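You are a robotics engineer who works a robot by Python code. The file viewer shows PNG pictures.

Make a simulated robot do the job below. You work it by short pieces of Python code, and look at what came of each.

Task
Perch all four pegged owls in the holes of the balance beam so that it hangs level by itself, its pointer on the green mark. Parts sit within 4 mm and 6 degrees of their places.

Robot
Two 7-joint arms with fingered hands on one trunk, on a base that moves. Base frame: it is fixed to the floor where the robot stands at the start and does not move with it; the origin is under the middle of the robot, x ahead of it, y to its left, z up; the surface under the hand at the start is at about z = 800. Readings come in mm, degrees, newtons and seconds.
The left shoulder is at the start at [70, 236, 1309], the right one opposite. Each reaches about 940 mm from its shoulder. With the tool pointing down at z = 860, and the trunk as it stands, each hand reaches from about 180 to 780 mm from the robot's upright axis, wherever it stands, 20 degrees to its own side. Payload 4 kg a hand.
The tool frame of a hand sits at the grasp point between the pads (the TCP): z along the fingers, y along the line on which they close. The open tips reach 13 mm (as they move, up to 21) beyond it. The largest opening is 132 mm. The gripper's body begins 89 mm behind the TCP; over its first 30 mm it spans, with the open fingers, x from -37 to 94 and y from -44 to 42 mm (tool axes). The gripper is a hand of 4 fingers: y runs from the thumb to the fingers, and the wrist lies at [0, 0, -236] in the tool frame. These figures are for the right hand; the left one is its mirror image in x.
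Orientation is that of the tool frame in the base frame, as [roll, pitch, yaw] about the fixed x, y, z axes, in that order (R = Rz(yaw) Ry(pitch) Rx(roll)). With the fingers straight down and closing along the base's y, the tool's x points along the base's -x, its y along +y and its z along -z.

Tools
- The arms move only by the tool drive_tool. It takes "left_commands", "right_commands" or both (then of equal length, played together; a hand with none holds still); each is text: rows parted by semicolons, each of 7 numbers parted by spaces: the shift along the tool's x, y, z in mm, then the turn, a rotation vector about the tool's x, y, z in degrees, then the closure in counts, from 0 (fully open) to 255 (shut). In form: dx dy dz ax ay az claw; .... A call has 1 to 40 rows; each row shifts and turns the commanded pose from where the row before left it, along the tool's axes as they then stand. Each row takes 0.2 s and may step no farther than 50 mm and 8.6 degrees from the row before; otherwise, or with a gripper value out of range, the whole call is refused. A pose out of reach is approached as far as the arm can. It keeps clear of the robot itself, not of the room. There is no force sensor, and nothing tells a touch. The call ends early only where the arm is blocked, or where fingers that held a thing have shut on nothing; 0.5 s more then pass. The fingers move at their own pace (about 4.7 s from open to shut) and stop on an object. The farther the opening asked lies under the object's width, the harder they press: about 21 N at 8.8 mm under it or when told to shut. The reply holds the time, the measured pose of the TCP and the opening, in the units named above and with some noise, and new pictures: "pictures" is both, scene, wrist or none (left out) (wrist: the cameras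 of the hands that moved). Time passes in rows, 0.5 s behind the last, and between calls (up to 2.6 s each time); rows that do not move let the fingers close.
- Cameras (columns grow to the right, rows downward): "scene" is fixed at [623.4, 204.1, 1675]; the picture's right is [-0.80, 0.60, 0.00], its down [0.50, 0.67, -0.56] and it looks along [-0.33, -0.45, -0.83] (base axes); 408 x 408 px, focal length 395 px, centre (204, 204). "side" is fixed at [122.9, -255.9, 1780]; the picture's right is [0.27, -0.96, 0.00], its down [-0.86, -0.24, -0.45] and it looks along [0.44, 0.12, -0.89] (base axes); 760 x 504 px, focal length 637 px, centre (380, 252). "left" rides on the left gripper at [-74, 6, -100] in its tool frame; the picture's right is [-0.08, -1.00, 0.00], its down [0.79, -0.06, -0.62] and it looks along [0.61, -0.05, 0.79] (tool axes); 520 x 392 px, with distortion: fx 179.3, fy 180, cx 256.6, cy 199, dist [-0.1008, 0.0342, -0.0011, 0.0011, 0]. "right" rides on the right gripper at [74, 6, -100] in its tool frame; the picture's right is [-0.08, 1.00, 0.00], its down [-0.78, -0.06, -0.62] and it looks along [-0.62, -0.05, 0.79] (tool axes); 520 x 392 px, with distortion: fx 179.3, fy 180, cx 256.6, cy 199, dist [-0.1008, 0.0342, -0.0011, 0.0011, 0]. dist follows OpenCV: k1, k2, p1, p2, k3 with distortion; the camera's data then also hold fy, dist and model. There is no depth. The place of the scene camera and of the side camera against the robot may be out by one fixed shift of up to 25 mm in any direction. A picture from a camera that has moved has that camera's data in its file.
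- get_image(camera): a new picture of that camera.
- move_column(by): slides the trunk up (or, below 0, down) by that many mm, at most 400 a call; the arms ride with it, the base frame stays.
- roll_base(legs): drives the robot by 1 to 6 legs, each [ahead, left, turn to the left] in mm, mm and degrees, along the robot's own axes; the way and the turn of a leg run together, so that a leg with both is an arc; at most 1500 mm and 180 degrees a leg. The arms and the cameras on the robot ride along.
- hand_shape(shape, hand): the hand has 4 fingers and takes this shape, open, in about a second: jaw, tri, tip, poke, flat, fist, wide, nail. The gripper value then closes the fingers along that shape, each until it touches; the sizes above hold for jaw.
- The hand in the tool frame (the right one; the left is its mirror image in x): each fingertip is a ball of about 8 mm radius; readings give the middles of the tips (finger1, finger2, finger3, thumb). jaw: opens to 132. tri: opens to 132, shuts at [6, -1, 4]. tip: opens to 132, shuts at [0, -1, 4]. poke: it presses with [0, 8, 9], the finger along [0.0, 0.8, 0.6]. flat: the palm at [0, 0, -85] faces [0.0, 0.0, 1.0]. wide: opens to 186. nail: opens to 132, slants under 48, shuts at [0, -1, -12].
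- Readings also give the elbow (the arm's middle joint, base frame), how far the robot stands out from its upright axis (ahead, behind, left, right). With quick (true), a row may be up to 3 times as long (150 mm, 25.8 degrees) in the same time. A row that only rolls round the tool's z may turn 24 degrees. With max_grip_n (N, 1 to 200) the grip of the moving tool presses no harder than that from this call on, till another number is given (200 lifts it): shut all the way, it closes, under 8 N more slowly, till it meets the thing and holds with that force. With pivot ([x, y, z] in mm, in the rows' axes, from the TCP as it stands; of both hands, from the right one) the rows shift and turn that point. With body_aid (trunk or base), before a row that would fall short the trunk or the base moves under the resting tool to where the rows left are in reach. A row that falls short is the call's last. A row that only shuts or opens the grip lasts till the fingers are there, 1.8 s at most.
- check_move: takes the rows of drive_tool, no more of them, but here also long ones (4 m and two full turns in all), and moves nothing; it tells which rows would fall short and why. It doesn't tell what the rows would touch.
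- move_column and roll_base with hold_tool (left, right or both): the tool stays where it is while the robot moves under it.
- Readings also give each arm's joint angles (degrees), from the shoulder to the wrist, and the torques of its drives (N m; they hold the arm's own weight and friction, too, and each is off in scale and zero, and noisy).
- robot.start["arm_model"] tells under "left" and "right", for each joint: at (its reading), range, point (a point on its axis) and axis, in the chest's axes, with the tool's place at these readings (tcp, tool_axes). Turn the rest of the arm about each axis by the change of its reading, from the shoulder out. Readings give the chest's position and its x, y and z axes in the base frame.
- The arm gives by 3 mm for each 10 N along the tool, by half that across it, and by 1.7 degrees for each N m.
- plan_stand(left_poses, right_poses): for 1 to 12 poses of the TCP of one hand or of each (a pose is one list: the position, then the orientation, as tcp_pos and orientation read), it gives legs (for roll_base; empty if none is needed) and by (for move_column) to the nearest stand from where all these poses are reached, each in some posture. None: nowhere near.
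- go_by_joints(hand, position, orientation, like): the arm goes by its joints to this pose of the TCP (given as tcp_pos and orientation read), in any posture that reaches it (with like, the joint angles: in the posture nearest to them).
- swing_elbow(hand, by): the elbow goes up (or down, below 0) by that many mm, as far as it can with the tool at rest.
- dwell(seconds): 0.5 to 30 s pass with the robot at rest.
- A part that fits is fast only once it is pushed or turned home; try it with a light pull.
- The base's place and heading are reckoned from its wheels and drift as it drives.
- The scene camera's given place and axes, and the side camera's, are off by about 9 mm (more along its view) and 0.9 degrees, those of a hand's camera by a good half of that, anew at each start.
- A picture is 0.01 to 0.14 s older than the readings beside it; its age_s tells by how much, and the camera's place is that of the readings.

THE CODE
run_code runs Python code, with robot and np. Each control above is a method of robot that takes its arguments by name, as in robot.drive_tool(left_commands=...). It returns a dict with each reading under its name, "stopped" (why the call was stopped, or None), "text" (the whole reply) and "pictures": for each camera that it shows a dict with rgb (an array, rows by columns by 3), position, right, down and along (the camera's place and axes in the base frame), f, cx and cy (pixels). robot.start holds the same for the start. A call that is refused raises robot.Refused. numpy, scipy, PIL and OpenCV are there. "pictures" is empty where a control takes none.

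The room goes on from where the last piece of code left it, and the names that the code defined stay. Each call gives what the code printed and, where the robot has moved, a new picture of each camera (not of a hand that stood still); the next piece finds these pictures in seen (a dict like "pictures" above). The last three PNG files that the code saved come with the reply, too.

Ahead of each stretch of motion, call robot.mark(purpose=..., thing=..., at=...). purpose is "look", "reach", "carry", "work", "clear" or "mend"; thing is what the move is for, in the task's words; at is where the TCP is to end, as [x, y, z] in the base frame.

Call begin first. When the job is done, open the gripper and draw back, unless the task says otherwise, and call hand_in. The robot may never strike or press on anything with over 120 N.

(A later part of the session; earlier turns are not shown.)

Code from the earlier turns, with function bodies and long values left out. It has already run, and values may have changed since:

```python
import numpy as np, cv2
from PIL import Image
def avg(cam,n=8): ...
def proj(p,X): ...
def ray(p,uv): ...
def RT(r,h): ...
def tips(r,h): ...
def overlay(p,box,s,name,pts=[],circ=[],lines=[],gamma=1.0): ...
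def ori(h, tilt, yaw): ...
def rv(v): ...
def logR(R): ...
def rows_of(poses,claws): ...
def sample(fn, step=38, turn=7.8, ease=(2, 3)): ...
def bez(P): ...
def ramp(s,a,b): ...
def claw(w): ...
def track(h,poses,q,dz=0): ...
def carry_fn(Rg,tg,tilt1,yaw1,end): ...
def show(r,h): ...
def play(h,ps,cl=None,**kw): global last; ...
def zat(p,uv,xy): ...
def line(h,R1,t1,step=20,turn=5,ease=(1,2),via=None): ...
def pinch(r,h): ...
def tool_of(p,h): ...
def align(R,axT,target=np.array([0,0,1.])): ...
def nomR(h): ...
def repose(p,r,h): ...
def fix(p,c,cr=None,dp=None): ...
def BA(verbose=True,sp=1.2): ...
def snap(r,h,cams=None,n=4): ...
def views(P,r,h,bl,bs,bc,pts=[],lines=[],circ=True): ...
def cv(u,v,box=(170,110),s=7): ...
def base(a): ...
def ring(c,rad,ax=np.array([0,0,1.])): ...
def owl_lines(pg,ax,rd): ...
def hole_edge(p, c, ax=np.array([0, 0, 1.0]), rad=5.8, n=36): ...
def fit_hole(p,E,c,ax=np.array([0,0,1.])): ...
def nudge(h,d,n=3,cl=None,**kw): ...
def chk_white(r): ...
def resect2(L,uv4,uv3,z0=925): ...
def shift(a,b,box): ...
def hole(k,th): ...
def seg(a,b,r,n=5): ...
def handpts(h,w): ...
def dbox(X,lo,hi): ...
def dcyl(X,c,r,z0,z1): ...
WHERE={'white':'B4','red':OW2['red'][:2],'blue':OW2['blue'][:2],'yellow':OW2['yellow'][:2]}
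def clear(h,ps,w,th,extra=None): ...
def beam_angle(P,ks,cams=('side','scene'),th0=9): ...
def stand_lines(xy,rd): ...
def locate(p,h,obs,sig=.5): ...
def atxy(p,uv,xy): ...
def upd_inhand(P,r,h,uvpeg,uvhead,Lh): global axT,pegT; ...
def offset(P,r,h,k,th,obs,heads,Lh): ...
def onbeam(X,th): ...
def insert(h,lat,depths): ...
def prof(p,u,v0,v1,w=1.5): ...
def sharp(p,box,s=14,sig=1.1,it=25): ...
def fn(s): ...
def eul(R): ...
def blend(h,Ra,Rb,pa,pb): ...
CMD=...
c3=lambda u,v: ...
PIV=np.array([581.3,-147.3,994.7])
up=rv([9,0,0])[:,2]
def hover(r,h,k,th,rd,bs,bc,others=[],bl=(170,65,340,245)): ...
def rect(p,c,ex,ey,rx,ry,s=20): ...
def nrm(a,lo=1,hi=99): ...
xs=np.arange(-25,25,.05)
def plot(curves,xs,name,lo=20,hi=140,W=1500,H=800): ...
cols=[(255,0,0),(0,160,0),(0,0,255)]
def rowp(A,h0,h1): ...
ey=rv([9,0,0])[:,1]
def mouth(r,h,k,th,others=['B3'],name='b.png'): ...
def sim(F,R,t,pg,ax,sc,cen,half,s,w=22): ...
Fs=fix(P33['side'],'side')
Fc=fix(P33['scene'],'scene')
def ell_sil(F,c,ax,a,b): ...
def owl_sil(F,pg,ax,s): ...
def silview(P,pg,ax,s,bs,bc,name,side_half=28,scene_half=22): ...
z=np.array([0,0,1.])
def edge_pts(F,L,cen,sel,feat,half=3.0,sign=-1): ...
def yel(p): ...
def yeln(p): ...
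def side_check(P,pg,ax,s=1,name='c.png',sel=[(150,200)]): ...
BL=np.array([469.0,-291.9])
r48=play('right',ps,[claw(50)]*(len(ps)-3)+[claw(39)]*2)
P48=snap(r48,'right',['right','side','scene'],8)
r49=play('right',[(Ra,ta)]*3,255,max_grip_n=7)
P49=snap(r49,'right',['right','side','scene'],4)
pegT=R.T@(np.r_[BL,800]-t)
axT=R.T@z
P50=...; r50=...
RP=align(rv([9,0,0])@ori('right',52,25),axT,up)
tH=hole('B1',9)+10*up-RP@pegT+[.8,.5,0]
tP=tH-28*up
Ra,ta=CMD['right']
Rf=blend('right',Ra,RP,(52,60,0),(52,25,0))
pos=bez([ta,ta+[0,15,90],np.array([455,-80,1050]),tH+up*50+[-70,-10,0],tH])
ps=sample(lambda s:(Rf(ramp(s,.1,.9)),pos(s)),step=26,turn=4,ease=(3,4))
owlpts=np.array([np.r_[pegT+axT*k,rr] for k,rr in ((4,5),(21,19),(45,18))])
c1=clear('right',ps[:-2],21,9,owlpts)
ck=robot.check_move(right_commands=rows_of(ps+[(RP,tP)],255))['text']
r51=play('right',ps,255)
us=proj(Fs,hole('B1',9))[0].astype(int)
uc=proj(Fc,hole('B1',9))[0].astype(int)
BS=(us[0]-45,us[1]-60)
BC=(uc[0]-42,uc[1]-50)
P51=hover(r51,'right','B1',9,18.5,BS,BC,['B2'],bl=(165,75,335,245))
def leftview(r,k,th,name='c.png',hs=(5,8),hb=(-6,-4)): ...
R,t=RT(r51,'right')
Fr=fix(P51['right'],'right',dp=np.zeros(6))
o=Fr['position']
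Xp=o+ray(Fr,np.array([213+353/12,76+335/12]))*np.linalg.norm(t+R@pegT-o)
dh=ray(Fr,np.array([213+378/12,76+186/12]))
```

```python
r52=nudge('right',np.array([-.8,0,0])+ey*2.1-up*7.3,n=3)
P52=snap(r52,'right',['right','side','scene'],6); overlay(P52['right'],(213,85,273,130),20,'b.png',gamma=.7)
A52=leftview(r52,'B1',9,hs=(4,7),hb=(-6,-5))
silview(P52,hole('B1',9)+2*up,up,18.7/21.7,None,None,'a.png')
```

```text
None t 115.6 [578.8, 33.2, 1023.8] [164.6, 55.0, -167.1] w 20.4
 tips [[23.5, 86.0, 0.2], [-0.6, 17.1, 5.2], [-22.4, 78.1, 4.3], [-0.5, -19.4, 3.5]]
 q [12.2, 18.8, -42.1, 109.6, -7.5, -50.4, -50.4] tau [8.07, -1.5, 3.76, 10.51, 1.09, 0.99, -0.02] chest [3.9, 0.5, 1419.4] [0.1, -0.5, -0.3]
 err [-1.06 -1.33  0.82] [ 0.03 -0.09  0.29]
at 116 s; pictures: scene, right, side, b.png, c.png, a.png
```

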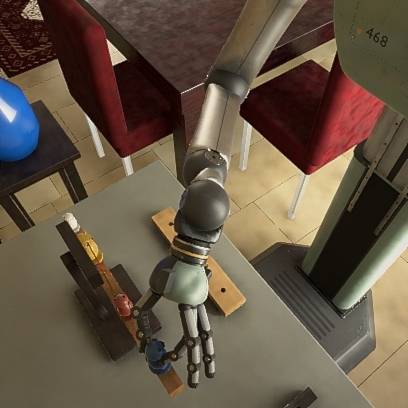

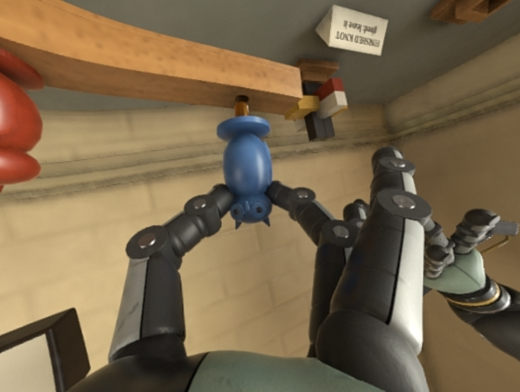

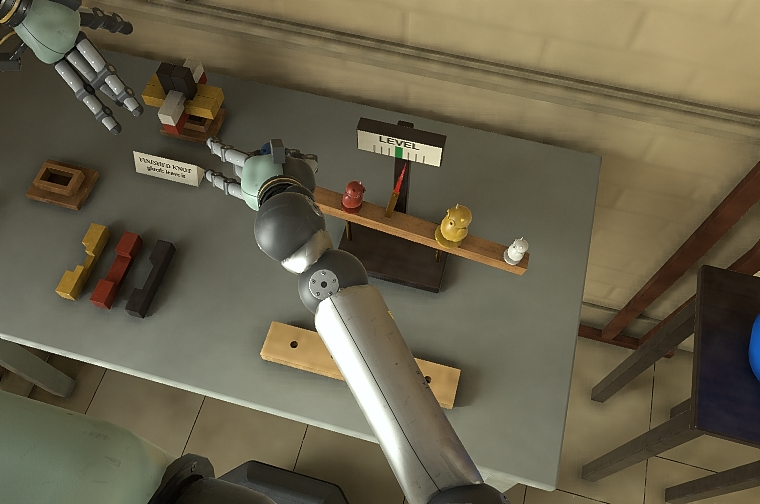

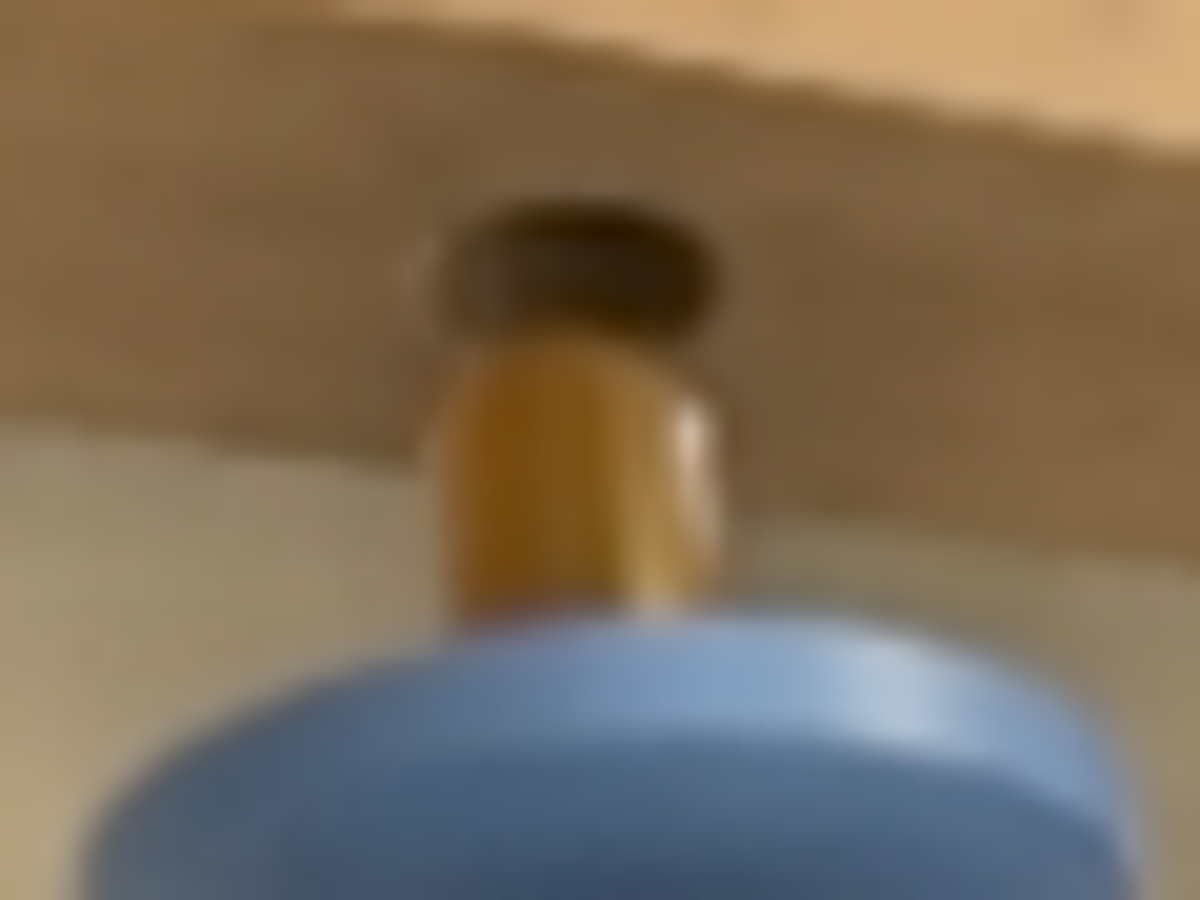

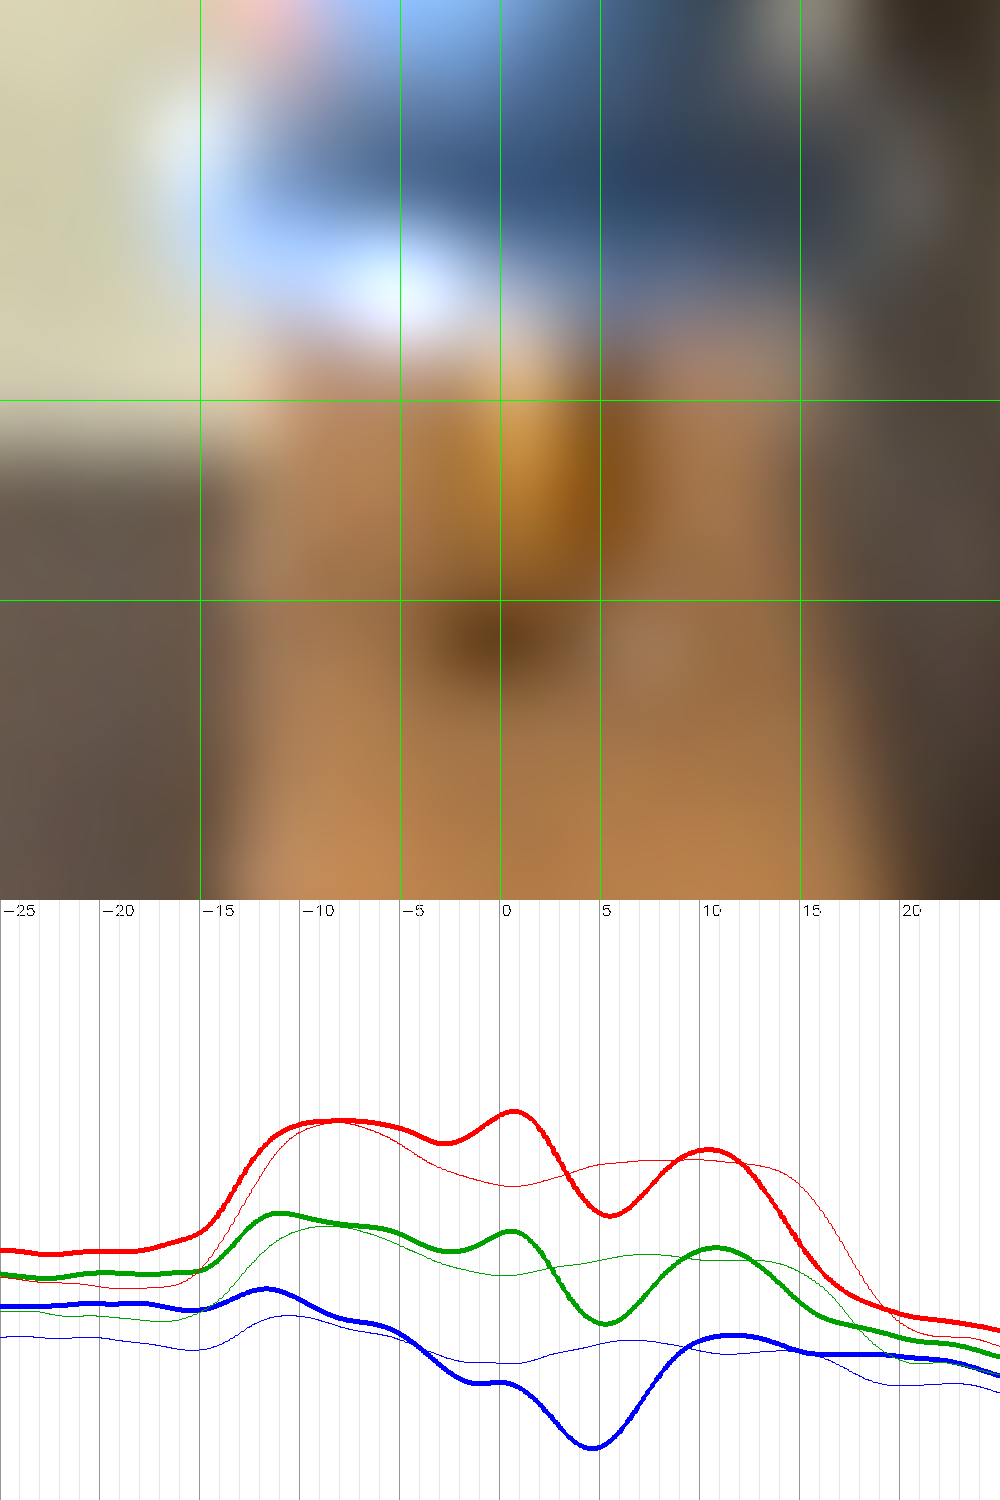

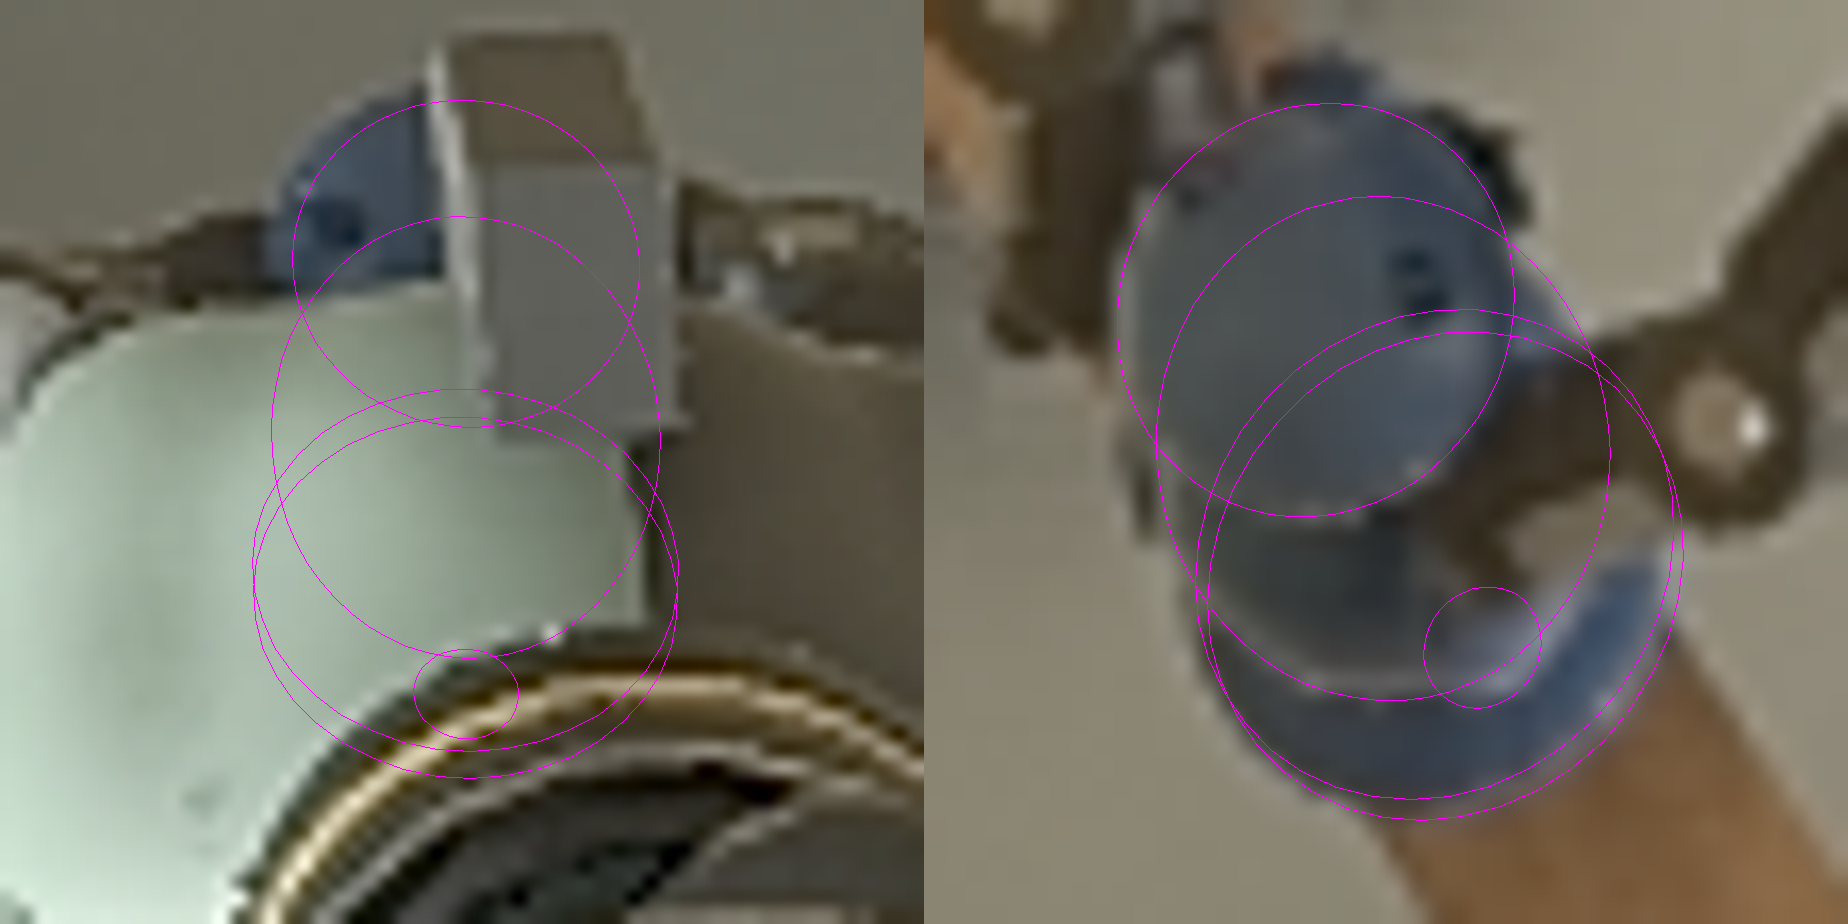

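```python
r53=nudge('right',np.array([-1.2,0,0])-ey*.2-up*1.5,n=2)
P53=snap(r53,'right',['right','side','scene'],6); overlay(P53['right'],(213,85,273,130),20,'b.png',gamma=.7)
A53=leftview(r52,'B1',9,hs=(3,6),hb=(-6,-5))
silview(P53,hole('B1',9)+1.3*up,up,18.7/21.7,None,None,'a.png')
```

```text
None t 116.5 [578.0, 35.3, 1021.0] [164.6, 54.8, -167.0] w 20.4
 tips [[22.4, 81.1, 3.1], [-0.6, 17.1, 5.2], [-22.4, 78.1, 4.3], [-0.5, -19.4, 3.5]]
 q [12.1, 18.8, -42.6, 109.4, -6.6, -50.2, -50.9] tau [8.18, -0.78, 3.84, 11.14, 1.18, 1.09, -0.09] chest [3.9, 0.6, 1419.4] [0.1, -0.5, -0.3]
 err [-0.66  0.73 -0.47] [-0.01  0.11  0.39]
at 116 s; pictures: scene, side, b.png, c.png, a.png
```

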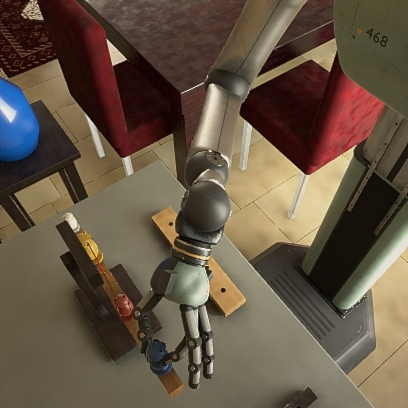

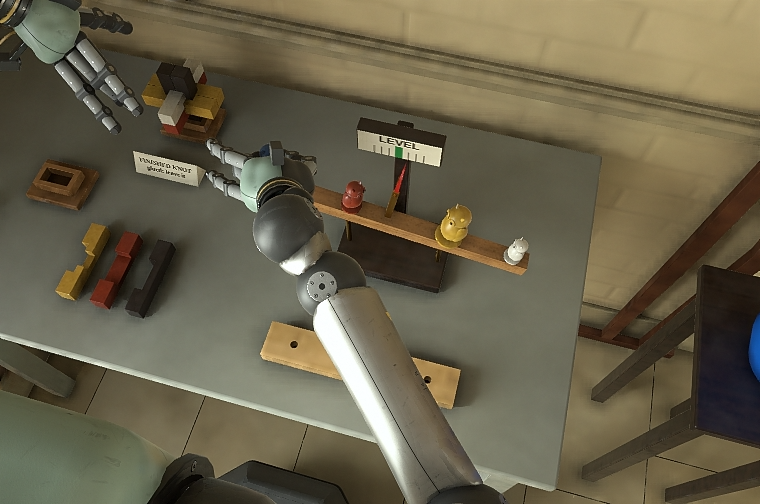

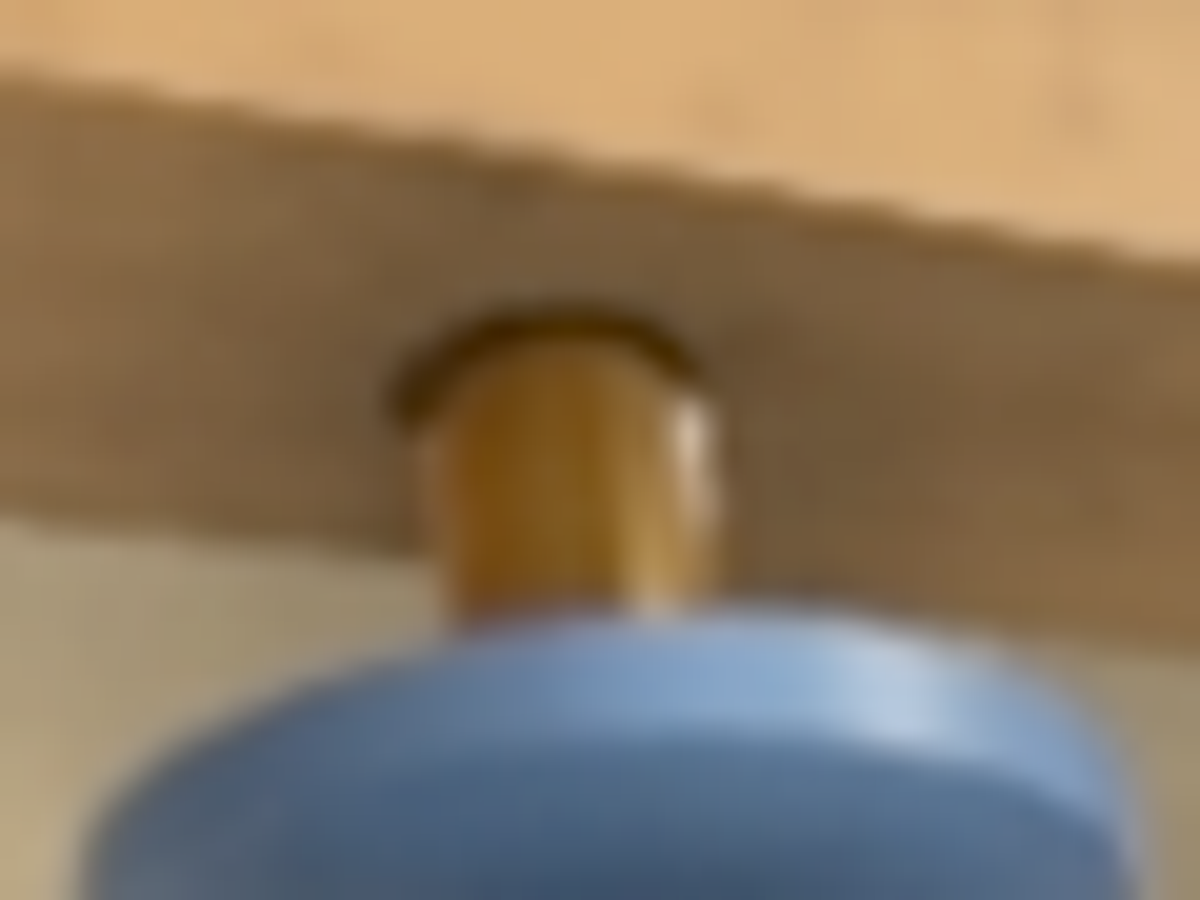

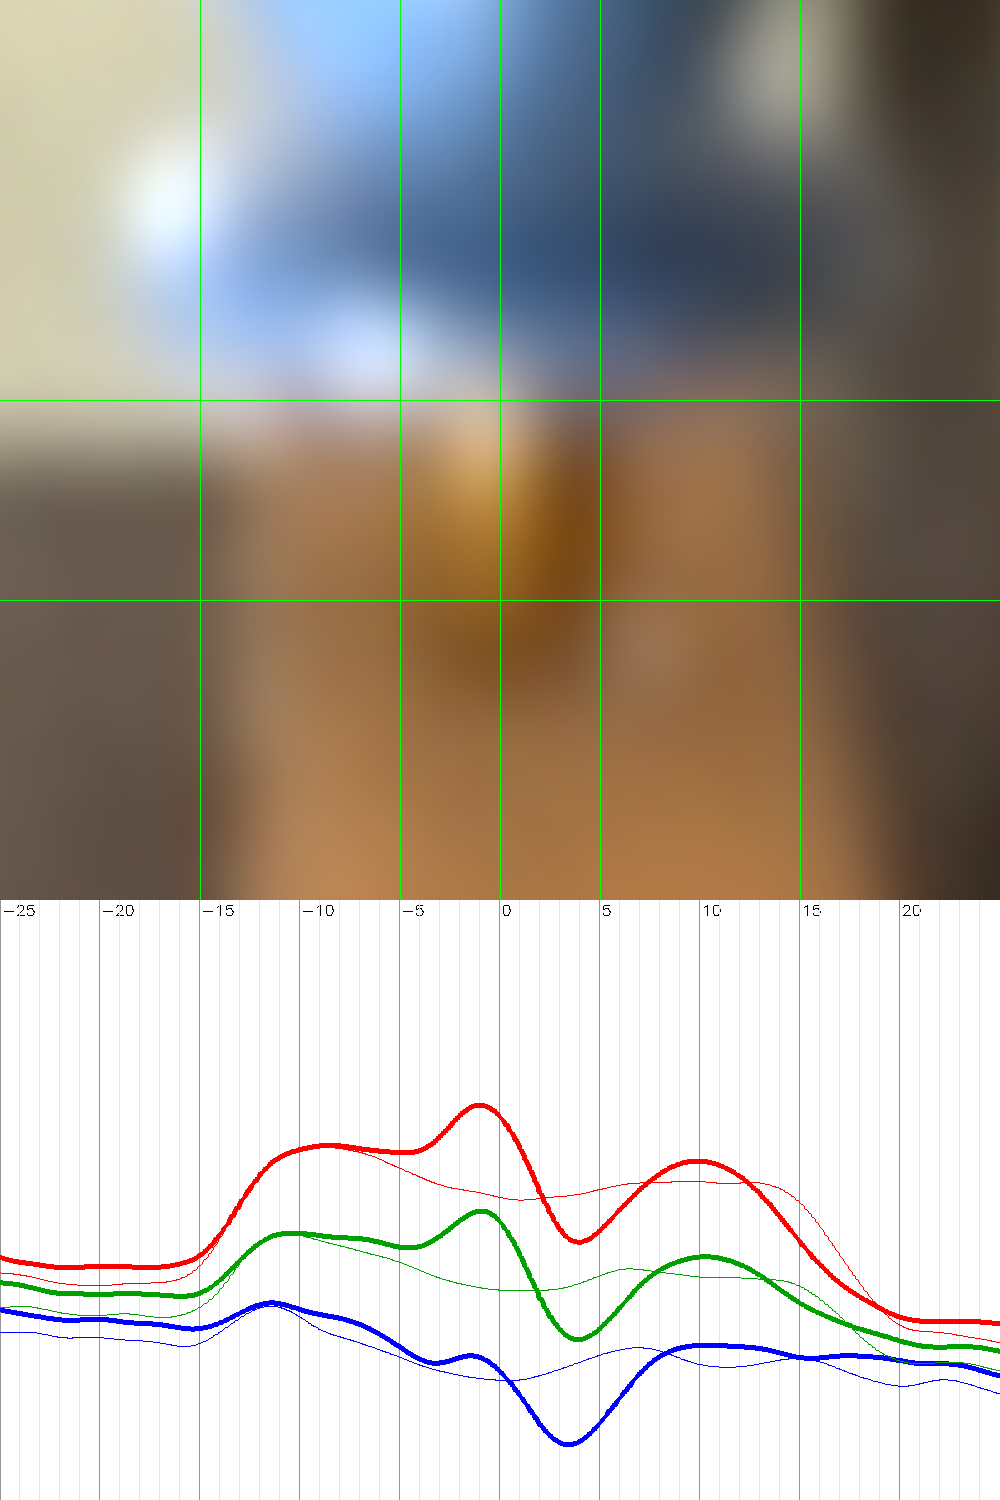

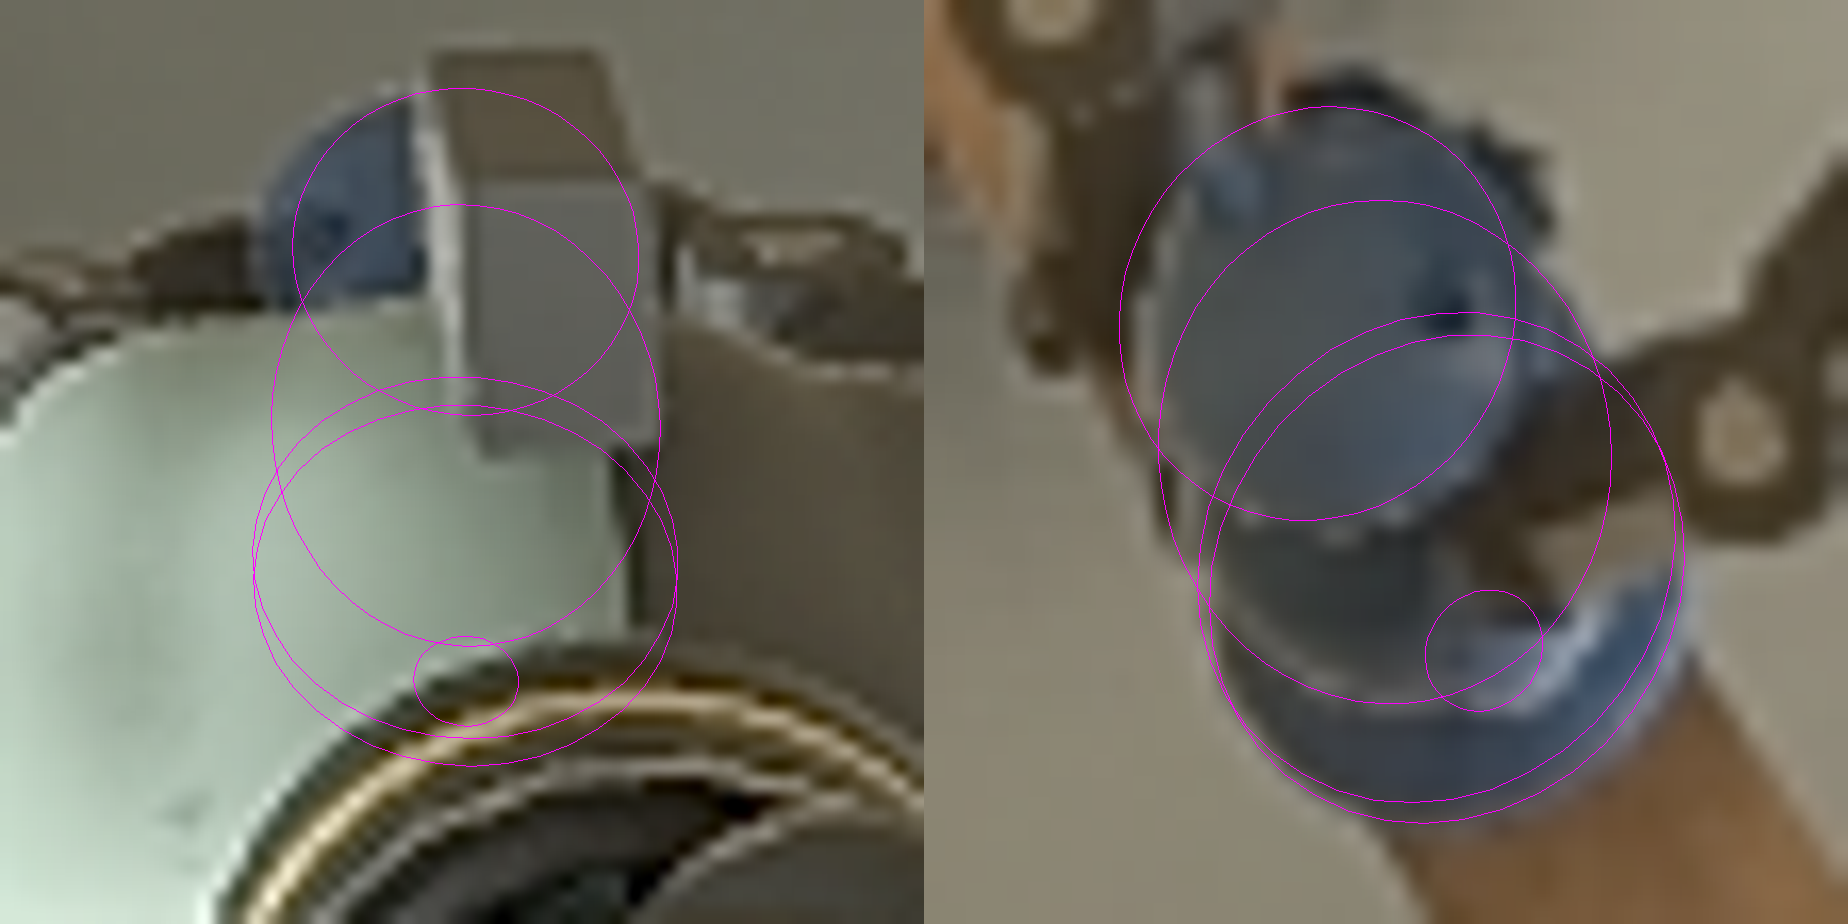

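```python
r54=insert('right',np.array([.25,0,0])-ey*.75,[.4,2,3.8])
P54=snap(r54,'right',['right','side','scene'],6); overlay(P54['right'],(213,85,273,130),20,'b.png',gamma=.7)
WB=(498,230,534,276); print('white owl shift',shift(P53['side'],P54['side'],WB), 'disk',shift(P53['right'],P54['right'],(222,118,268,140)))
A54=leftview(r52,'B1',9,hs=(1,4),hb=(-8,-7))
```

```text
None t 117.3 [577.7, 33.9, 1017.5] [164.6, 54.8, -167.0] w 20.5
 tips [[22.4, 81.1, 3.1], [-0.6, 17.1, 5.2], [-22.4, 78.1, 4.3], [-0.5, -19.4, 3.5]]
 q [12.0, 18.9, -42.8, 108.9, -6.2, -49.6, -51.1] tau [8.56, -1.78, 3.8, 10.48, 1.09, 1.05, -0.04] chest [3.7, 0.5, 1419.4] [0.1, -0.5, -0.3]
 err [-1.21 -0.52 -0.1 ] [-0.01  0.11  0.39]
white owl shift (array([0., 0.]), 0.9998975396156311) disk (array([0. , 0.1]), 0.9919474720954895)
at 117 s; pictures: scene, right, side, b.png, c.png
```

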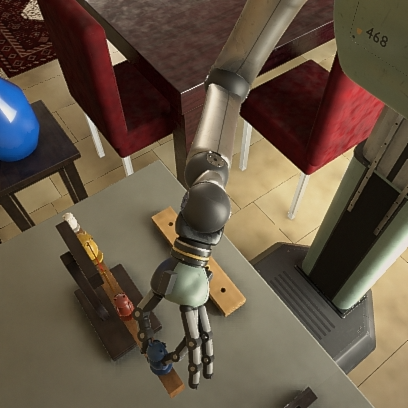

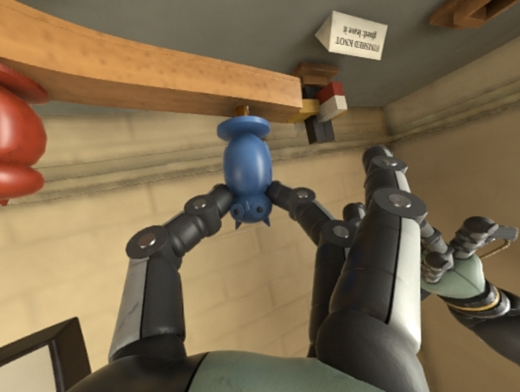

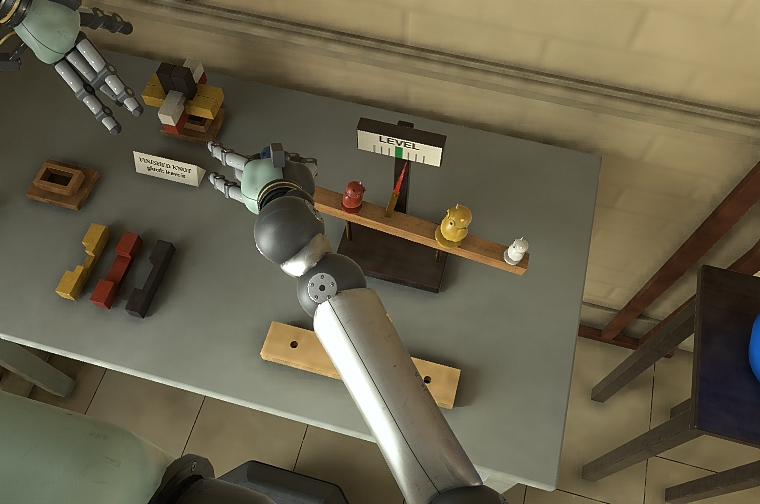

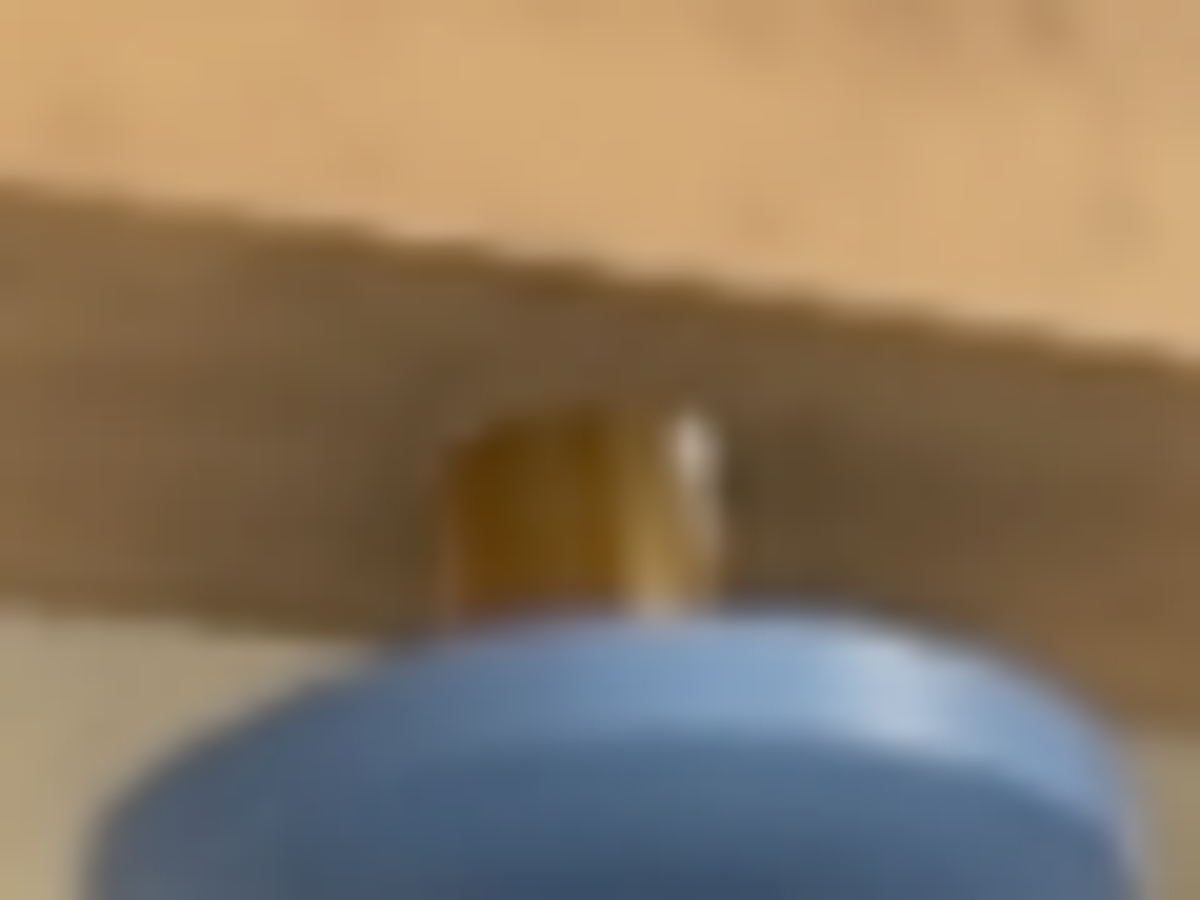

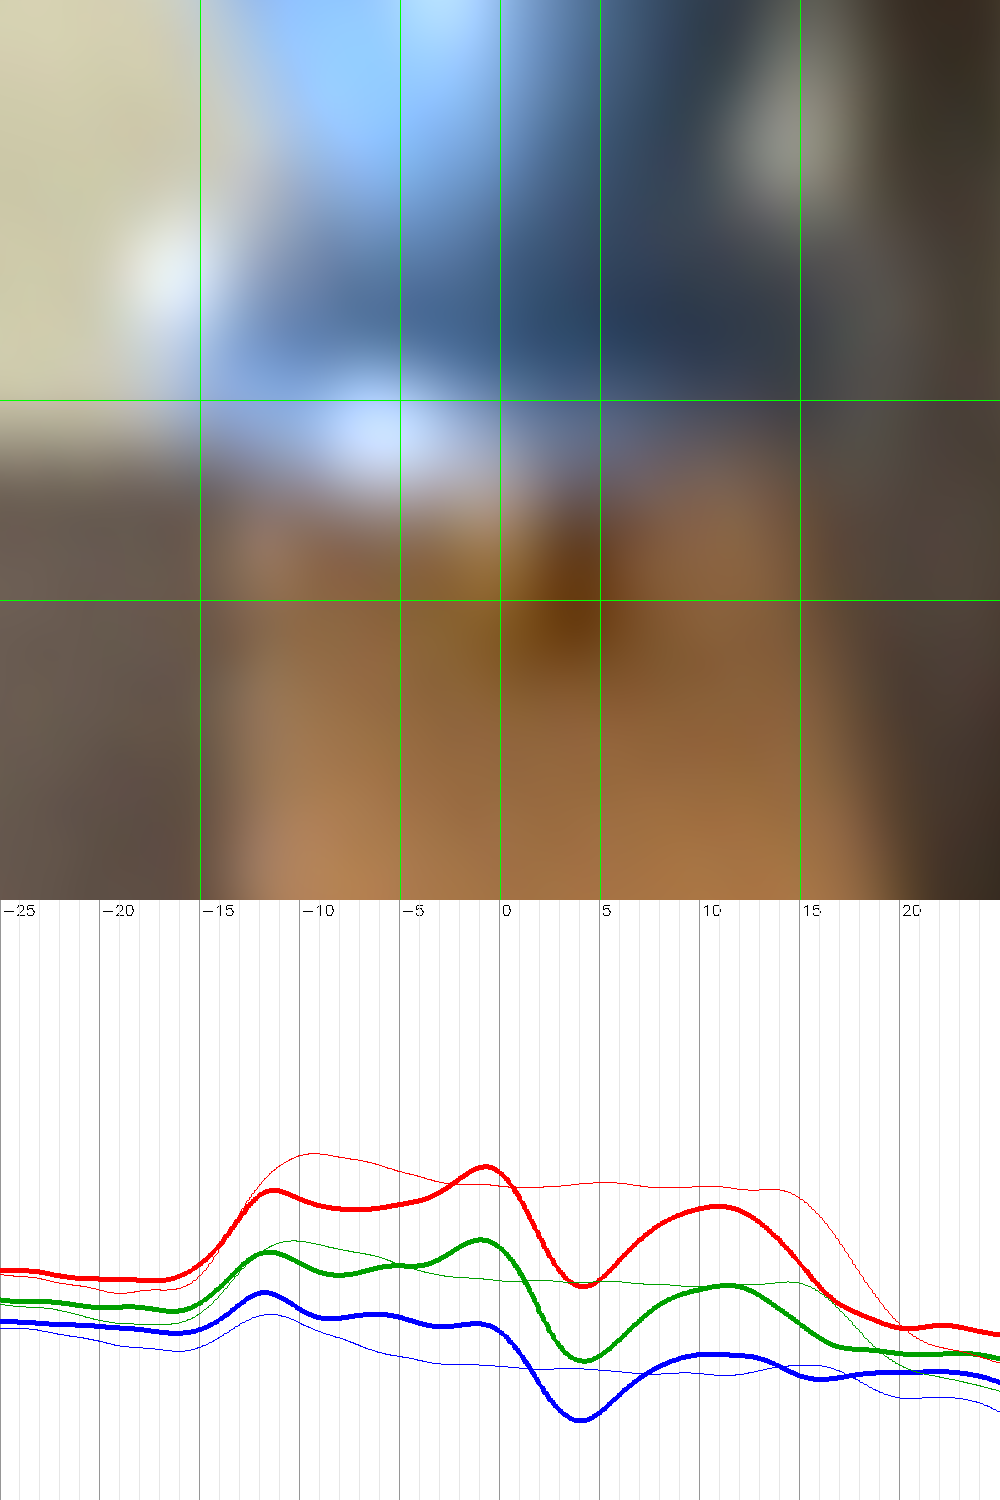

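```python
Ra,ta=CMD['right']
ps=[CMD['right']]+[(Ra,ta-up*d+ey*.2*min(1,d/6)) for d in (2.5,6,9.5,13,15.7)]
t1=ps[-1][1]
arc=[(rv([-a,0,0])@Ra,PIV+rv([-a,0,0])@(t1-PIV)) for a in (0,.8,2.2,4,5.8,7.4,8.5,9)]
print(clear('right',arc[-1:]*2,48,0)); ck=robot.check_move(right_commands=rows_of(ps+arc[1:],255))['text']; assert 'every row is in reach' in ck
robot.mark(purpose='carry',thing='blue owl',at=[float(v) for v in arc[-1][1]])
r55=play('right',ps)
P55=snap(r55,'right',['right','side'],3); overlay(P55['right'],(165,75,335,245),5,'a.png',gamma=.7)
sw=shift(P53['side'],P55['side'],WB); sd=shift(P53['right'],P55['right'],(232,200,272,226)); print(sw,sd)
if abs(sw[0]).max()<.8 and abs(sd[0]).max()<1.5:
    r56=play('right',arc)
    P56=snap(r56,'right',['right','side'],3); overlay(P56['right'],(165,75,335,245),5,'b.png',gamma=.7)
```

```text
{'table': 146, 'rack': 137, 'plate': 153, 'dial': 74, 'beam': 33, 'stem': 89, 'white': 280, 'red': 22, 'yellow': 172}
None t 118.6 [579.0, 35.1, 1001.3] [164.5, 54.7, -167.2] w 20.5
 tips [[22.4, 81.1, 3.1], [-0.6, 17.1, 5.2], [-22.4, 78.1, 4.3], [-0.5, -19.4, 3.5]]
 q [11.8, 18.8, -43.8, 106.8, -4.5, -47.4, -52.0] tau [7.75, -1.37, 3.72, 10.14, 0.98, 0.9, -0.08] chest [3.8, 0.6, 1419.4] [0.1, -0.5, -0.3]
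 err [ 0.09 -1.97 -0.82] [0.02 0.22 0.27]
(array([0., 0.]), 0.9966926574707031) (array([-0.7,  0.1]), 0.9790951609611511)
None t 120.2 [578.5, 34.6, 974.3] [179.2, 52.2, -155.5] w 20.5
 tips [[22.4, 81.1, 3.1], [-0.6, 17.1, 5.2], [-22.4, 78.1, 4.3], [-0.5, -19.4, 3.5]]
 q [14.6, 18.1, -50.7, 103.1, 5.4, -52.0, -61.4] tau [8.39, -1.7, 3.93, 9.74, 0.92, 0.58, -0.07] chest [3.7, 0.6, 1418.9] [0.1, -0.5, -0.3]
 err [-0.41 -1.36  1.11] [-0.05 -0.2   0.13]
at 120 s; pictures: scene, right, side, a.png, b.png
```

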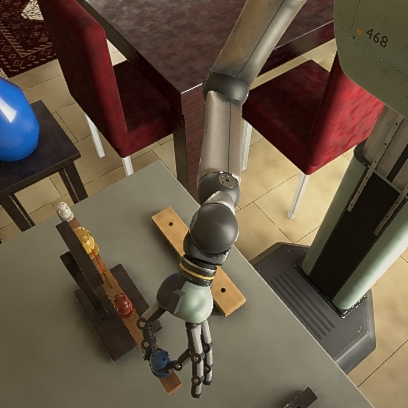

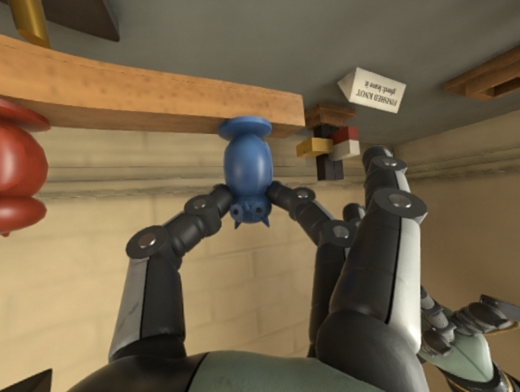

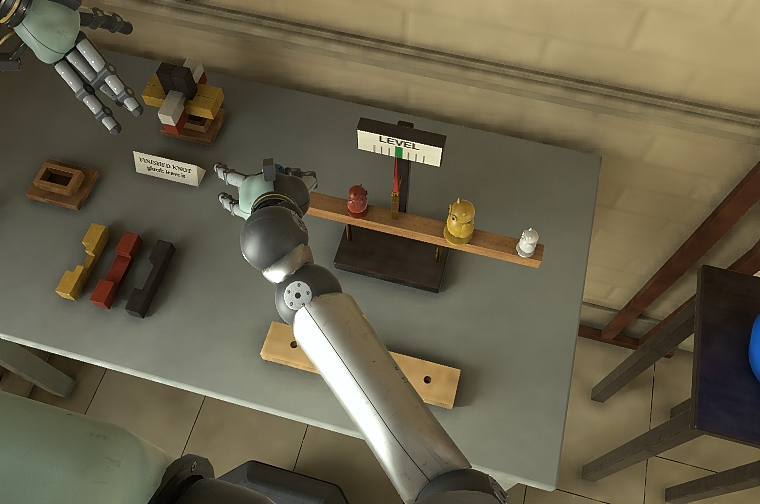

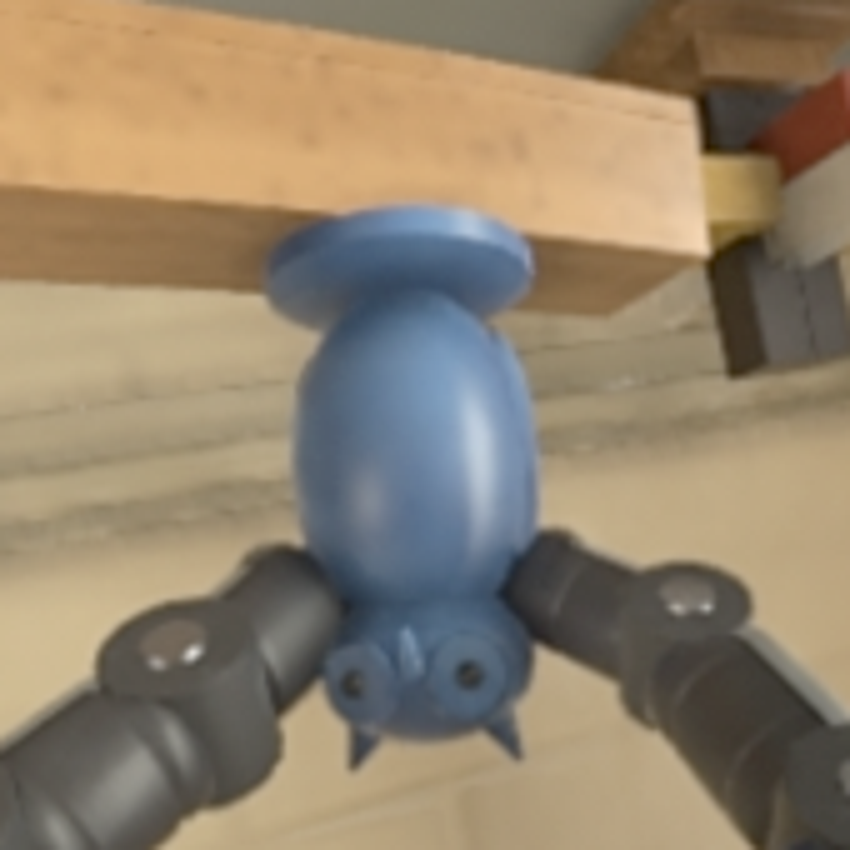

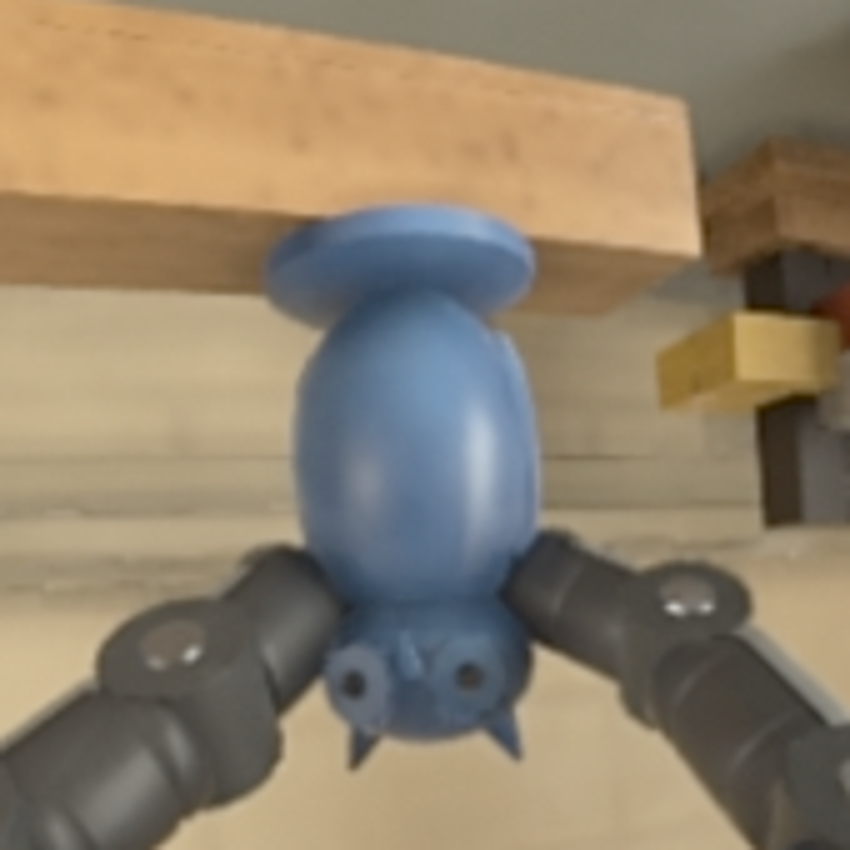

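```python
Rc,tc=CMD['right']; WHERE['blue']='B1'
tE=tc-Rc[:,2]*130+np.array([0,0,45])
robot.mark(purpose='clear',thing='blue owl',at=[float(v) for v in tE])
r57=play('right',[CMD['right']]*2,claw(54))
P57=snap(r57,'right',['right','side'],3); overlay(P57['right'],(165,75,335,245),5,'b.png',gamma=.7)
overlay(P57['side'],(330,105,560,275),6,'a.png',gamma=.7)
print(shift(P56['side'],P57['side'],(510,222,546,268)))
```

```text
None t 122.1 [578.3, 34.7, 974.5] [179.2, 51.9, -155.6] w 52.9
 tips [[23.8, 101.1, -11.8], [-0.2, 34.7, 6.5], [-22.8, 102.3, -12.4], [-0.1, -35.4, 4.2]]
 q [14.6, 18.1, -50.8, 103.2, 5.5, -52.0, -61.5] tau [8.16, -1.64, 3.85, 9.75, 0.78, 0.65, 0.01] chest [3.7, 0.6, 1418.9] [0.1, -0.5, -0.3]
 err [-0.61 -1.26  1.31] [-0.18  0.08  0.03]
(array([0., 0.]), 0.9897670745849609)
at 122 s; pictures: scene, right, side, b.png, a.png
```

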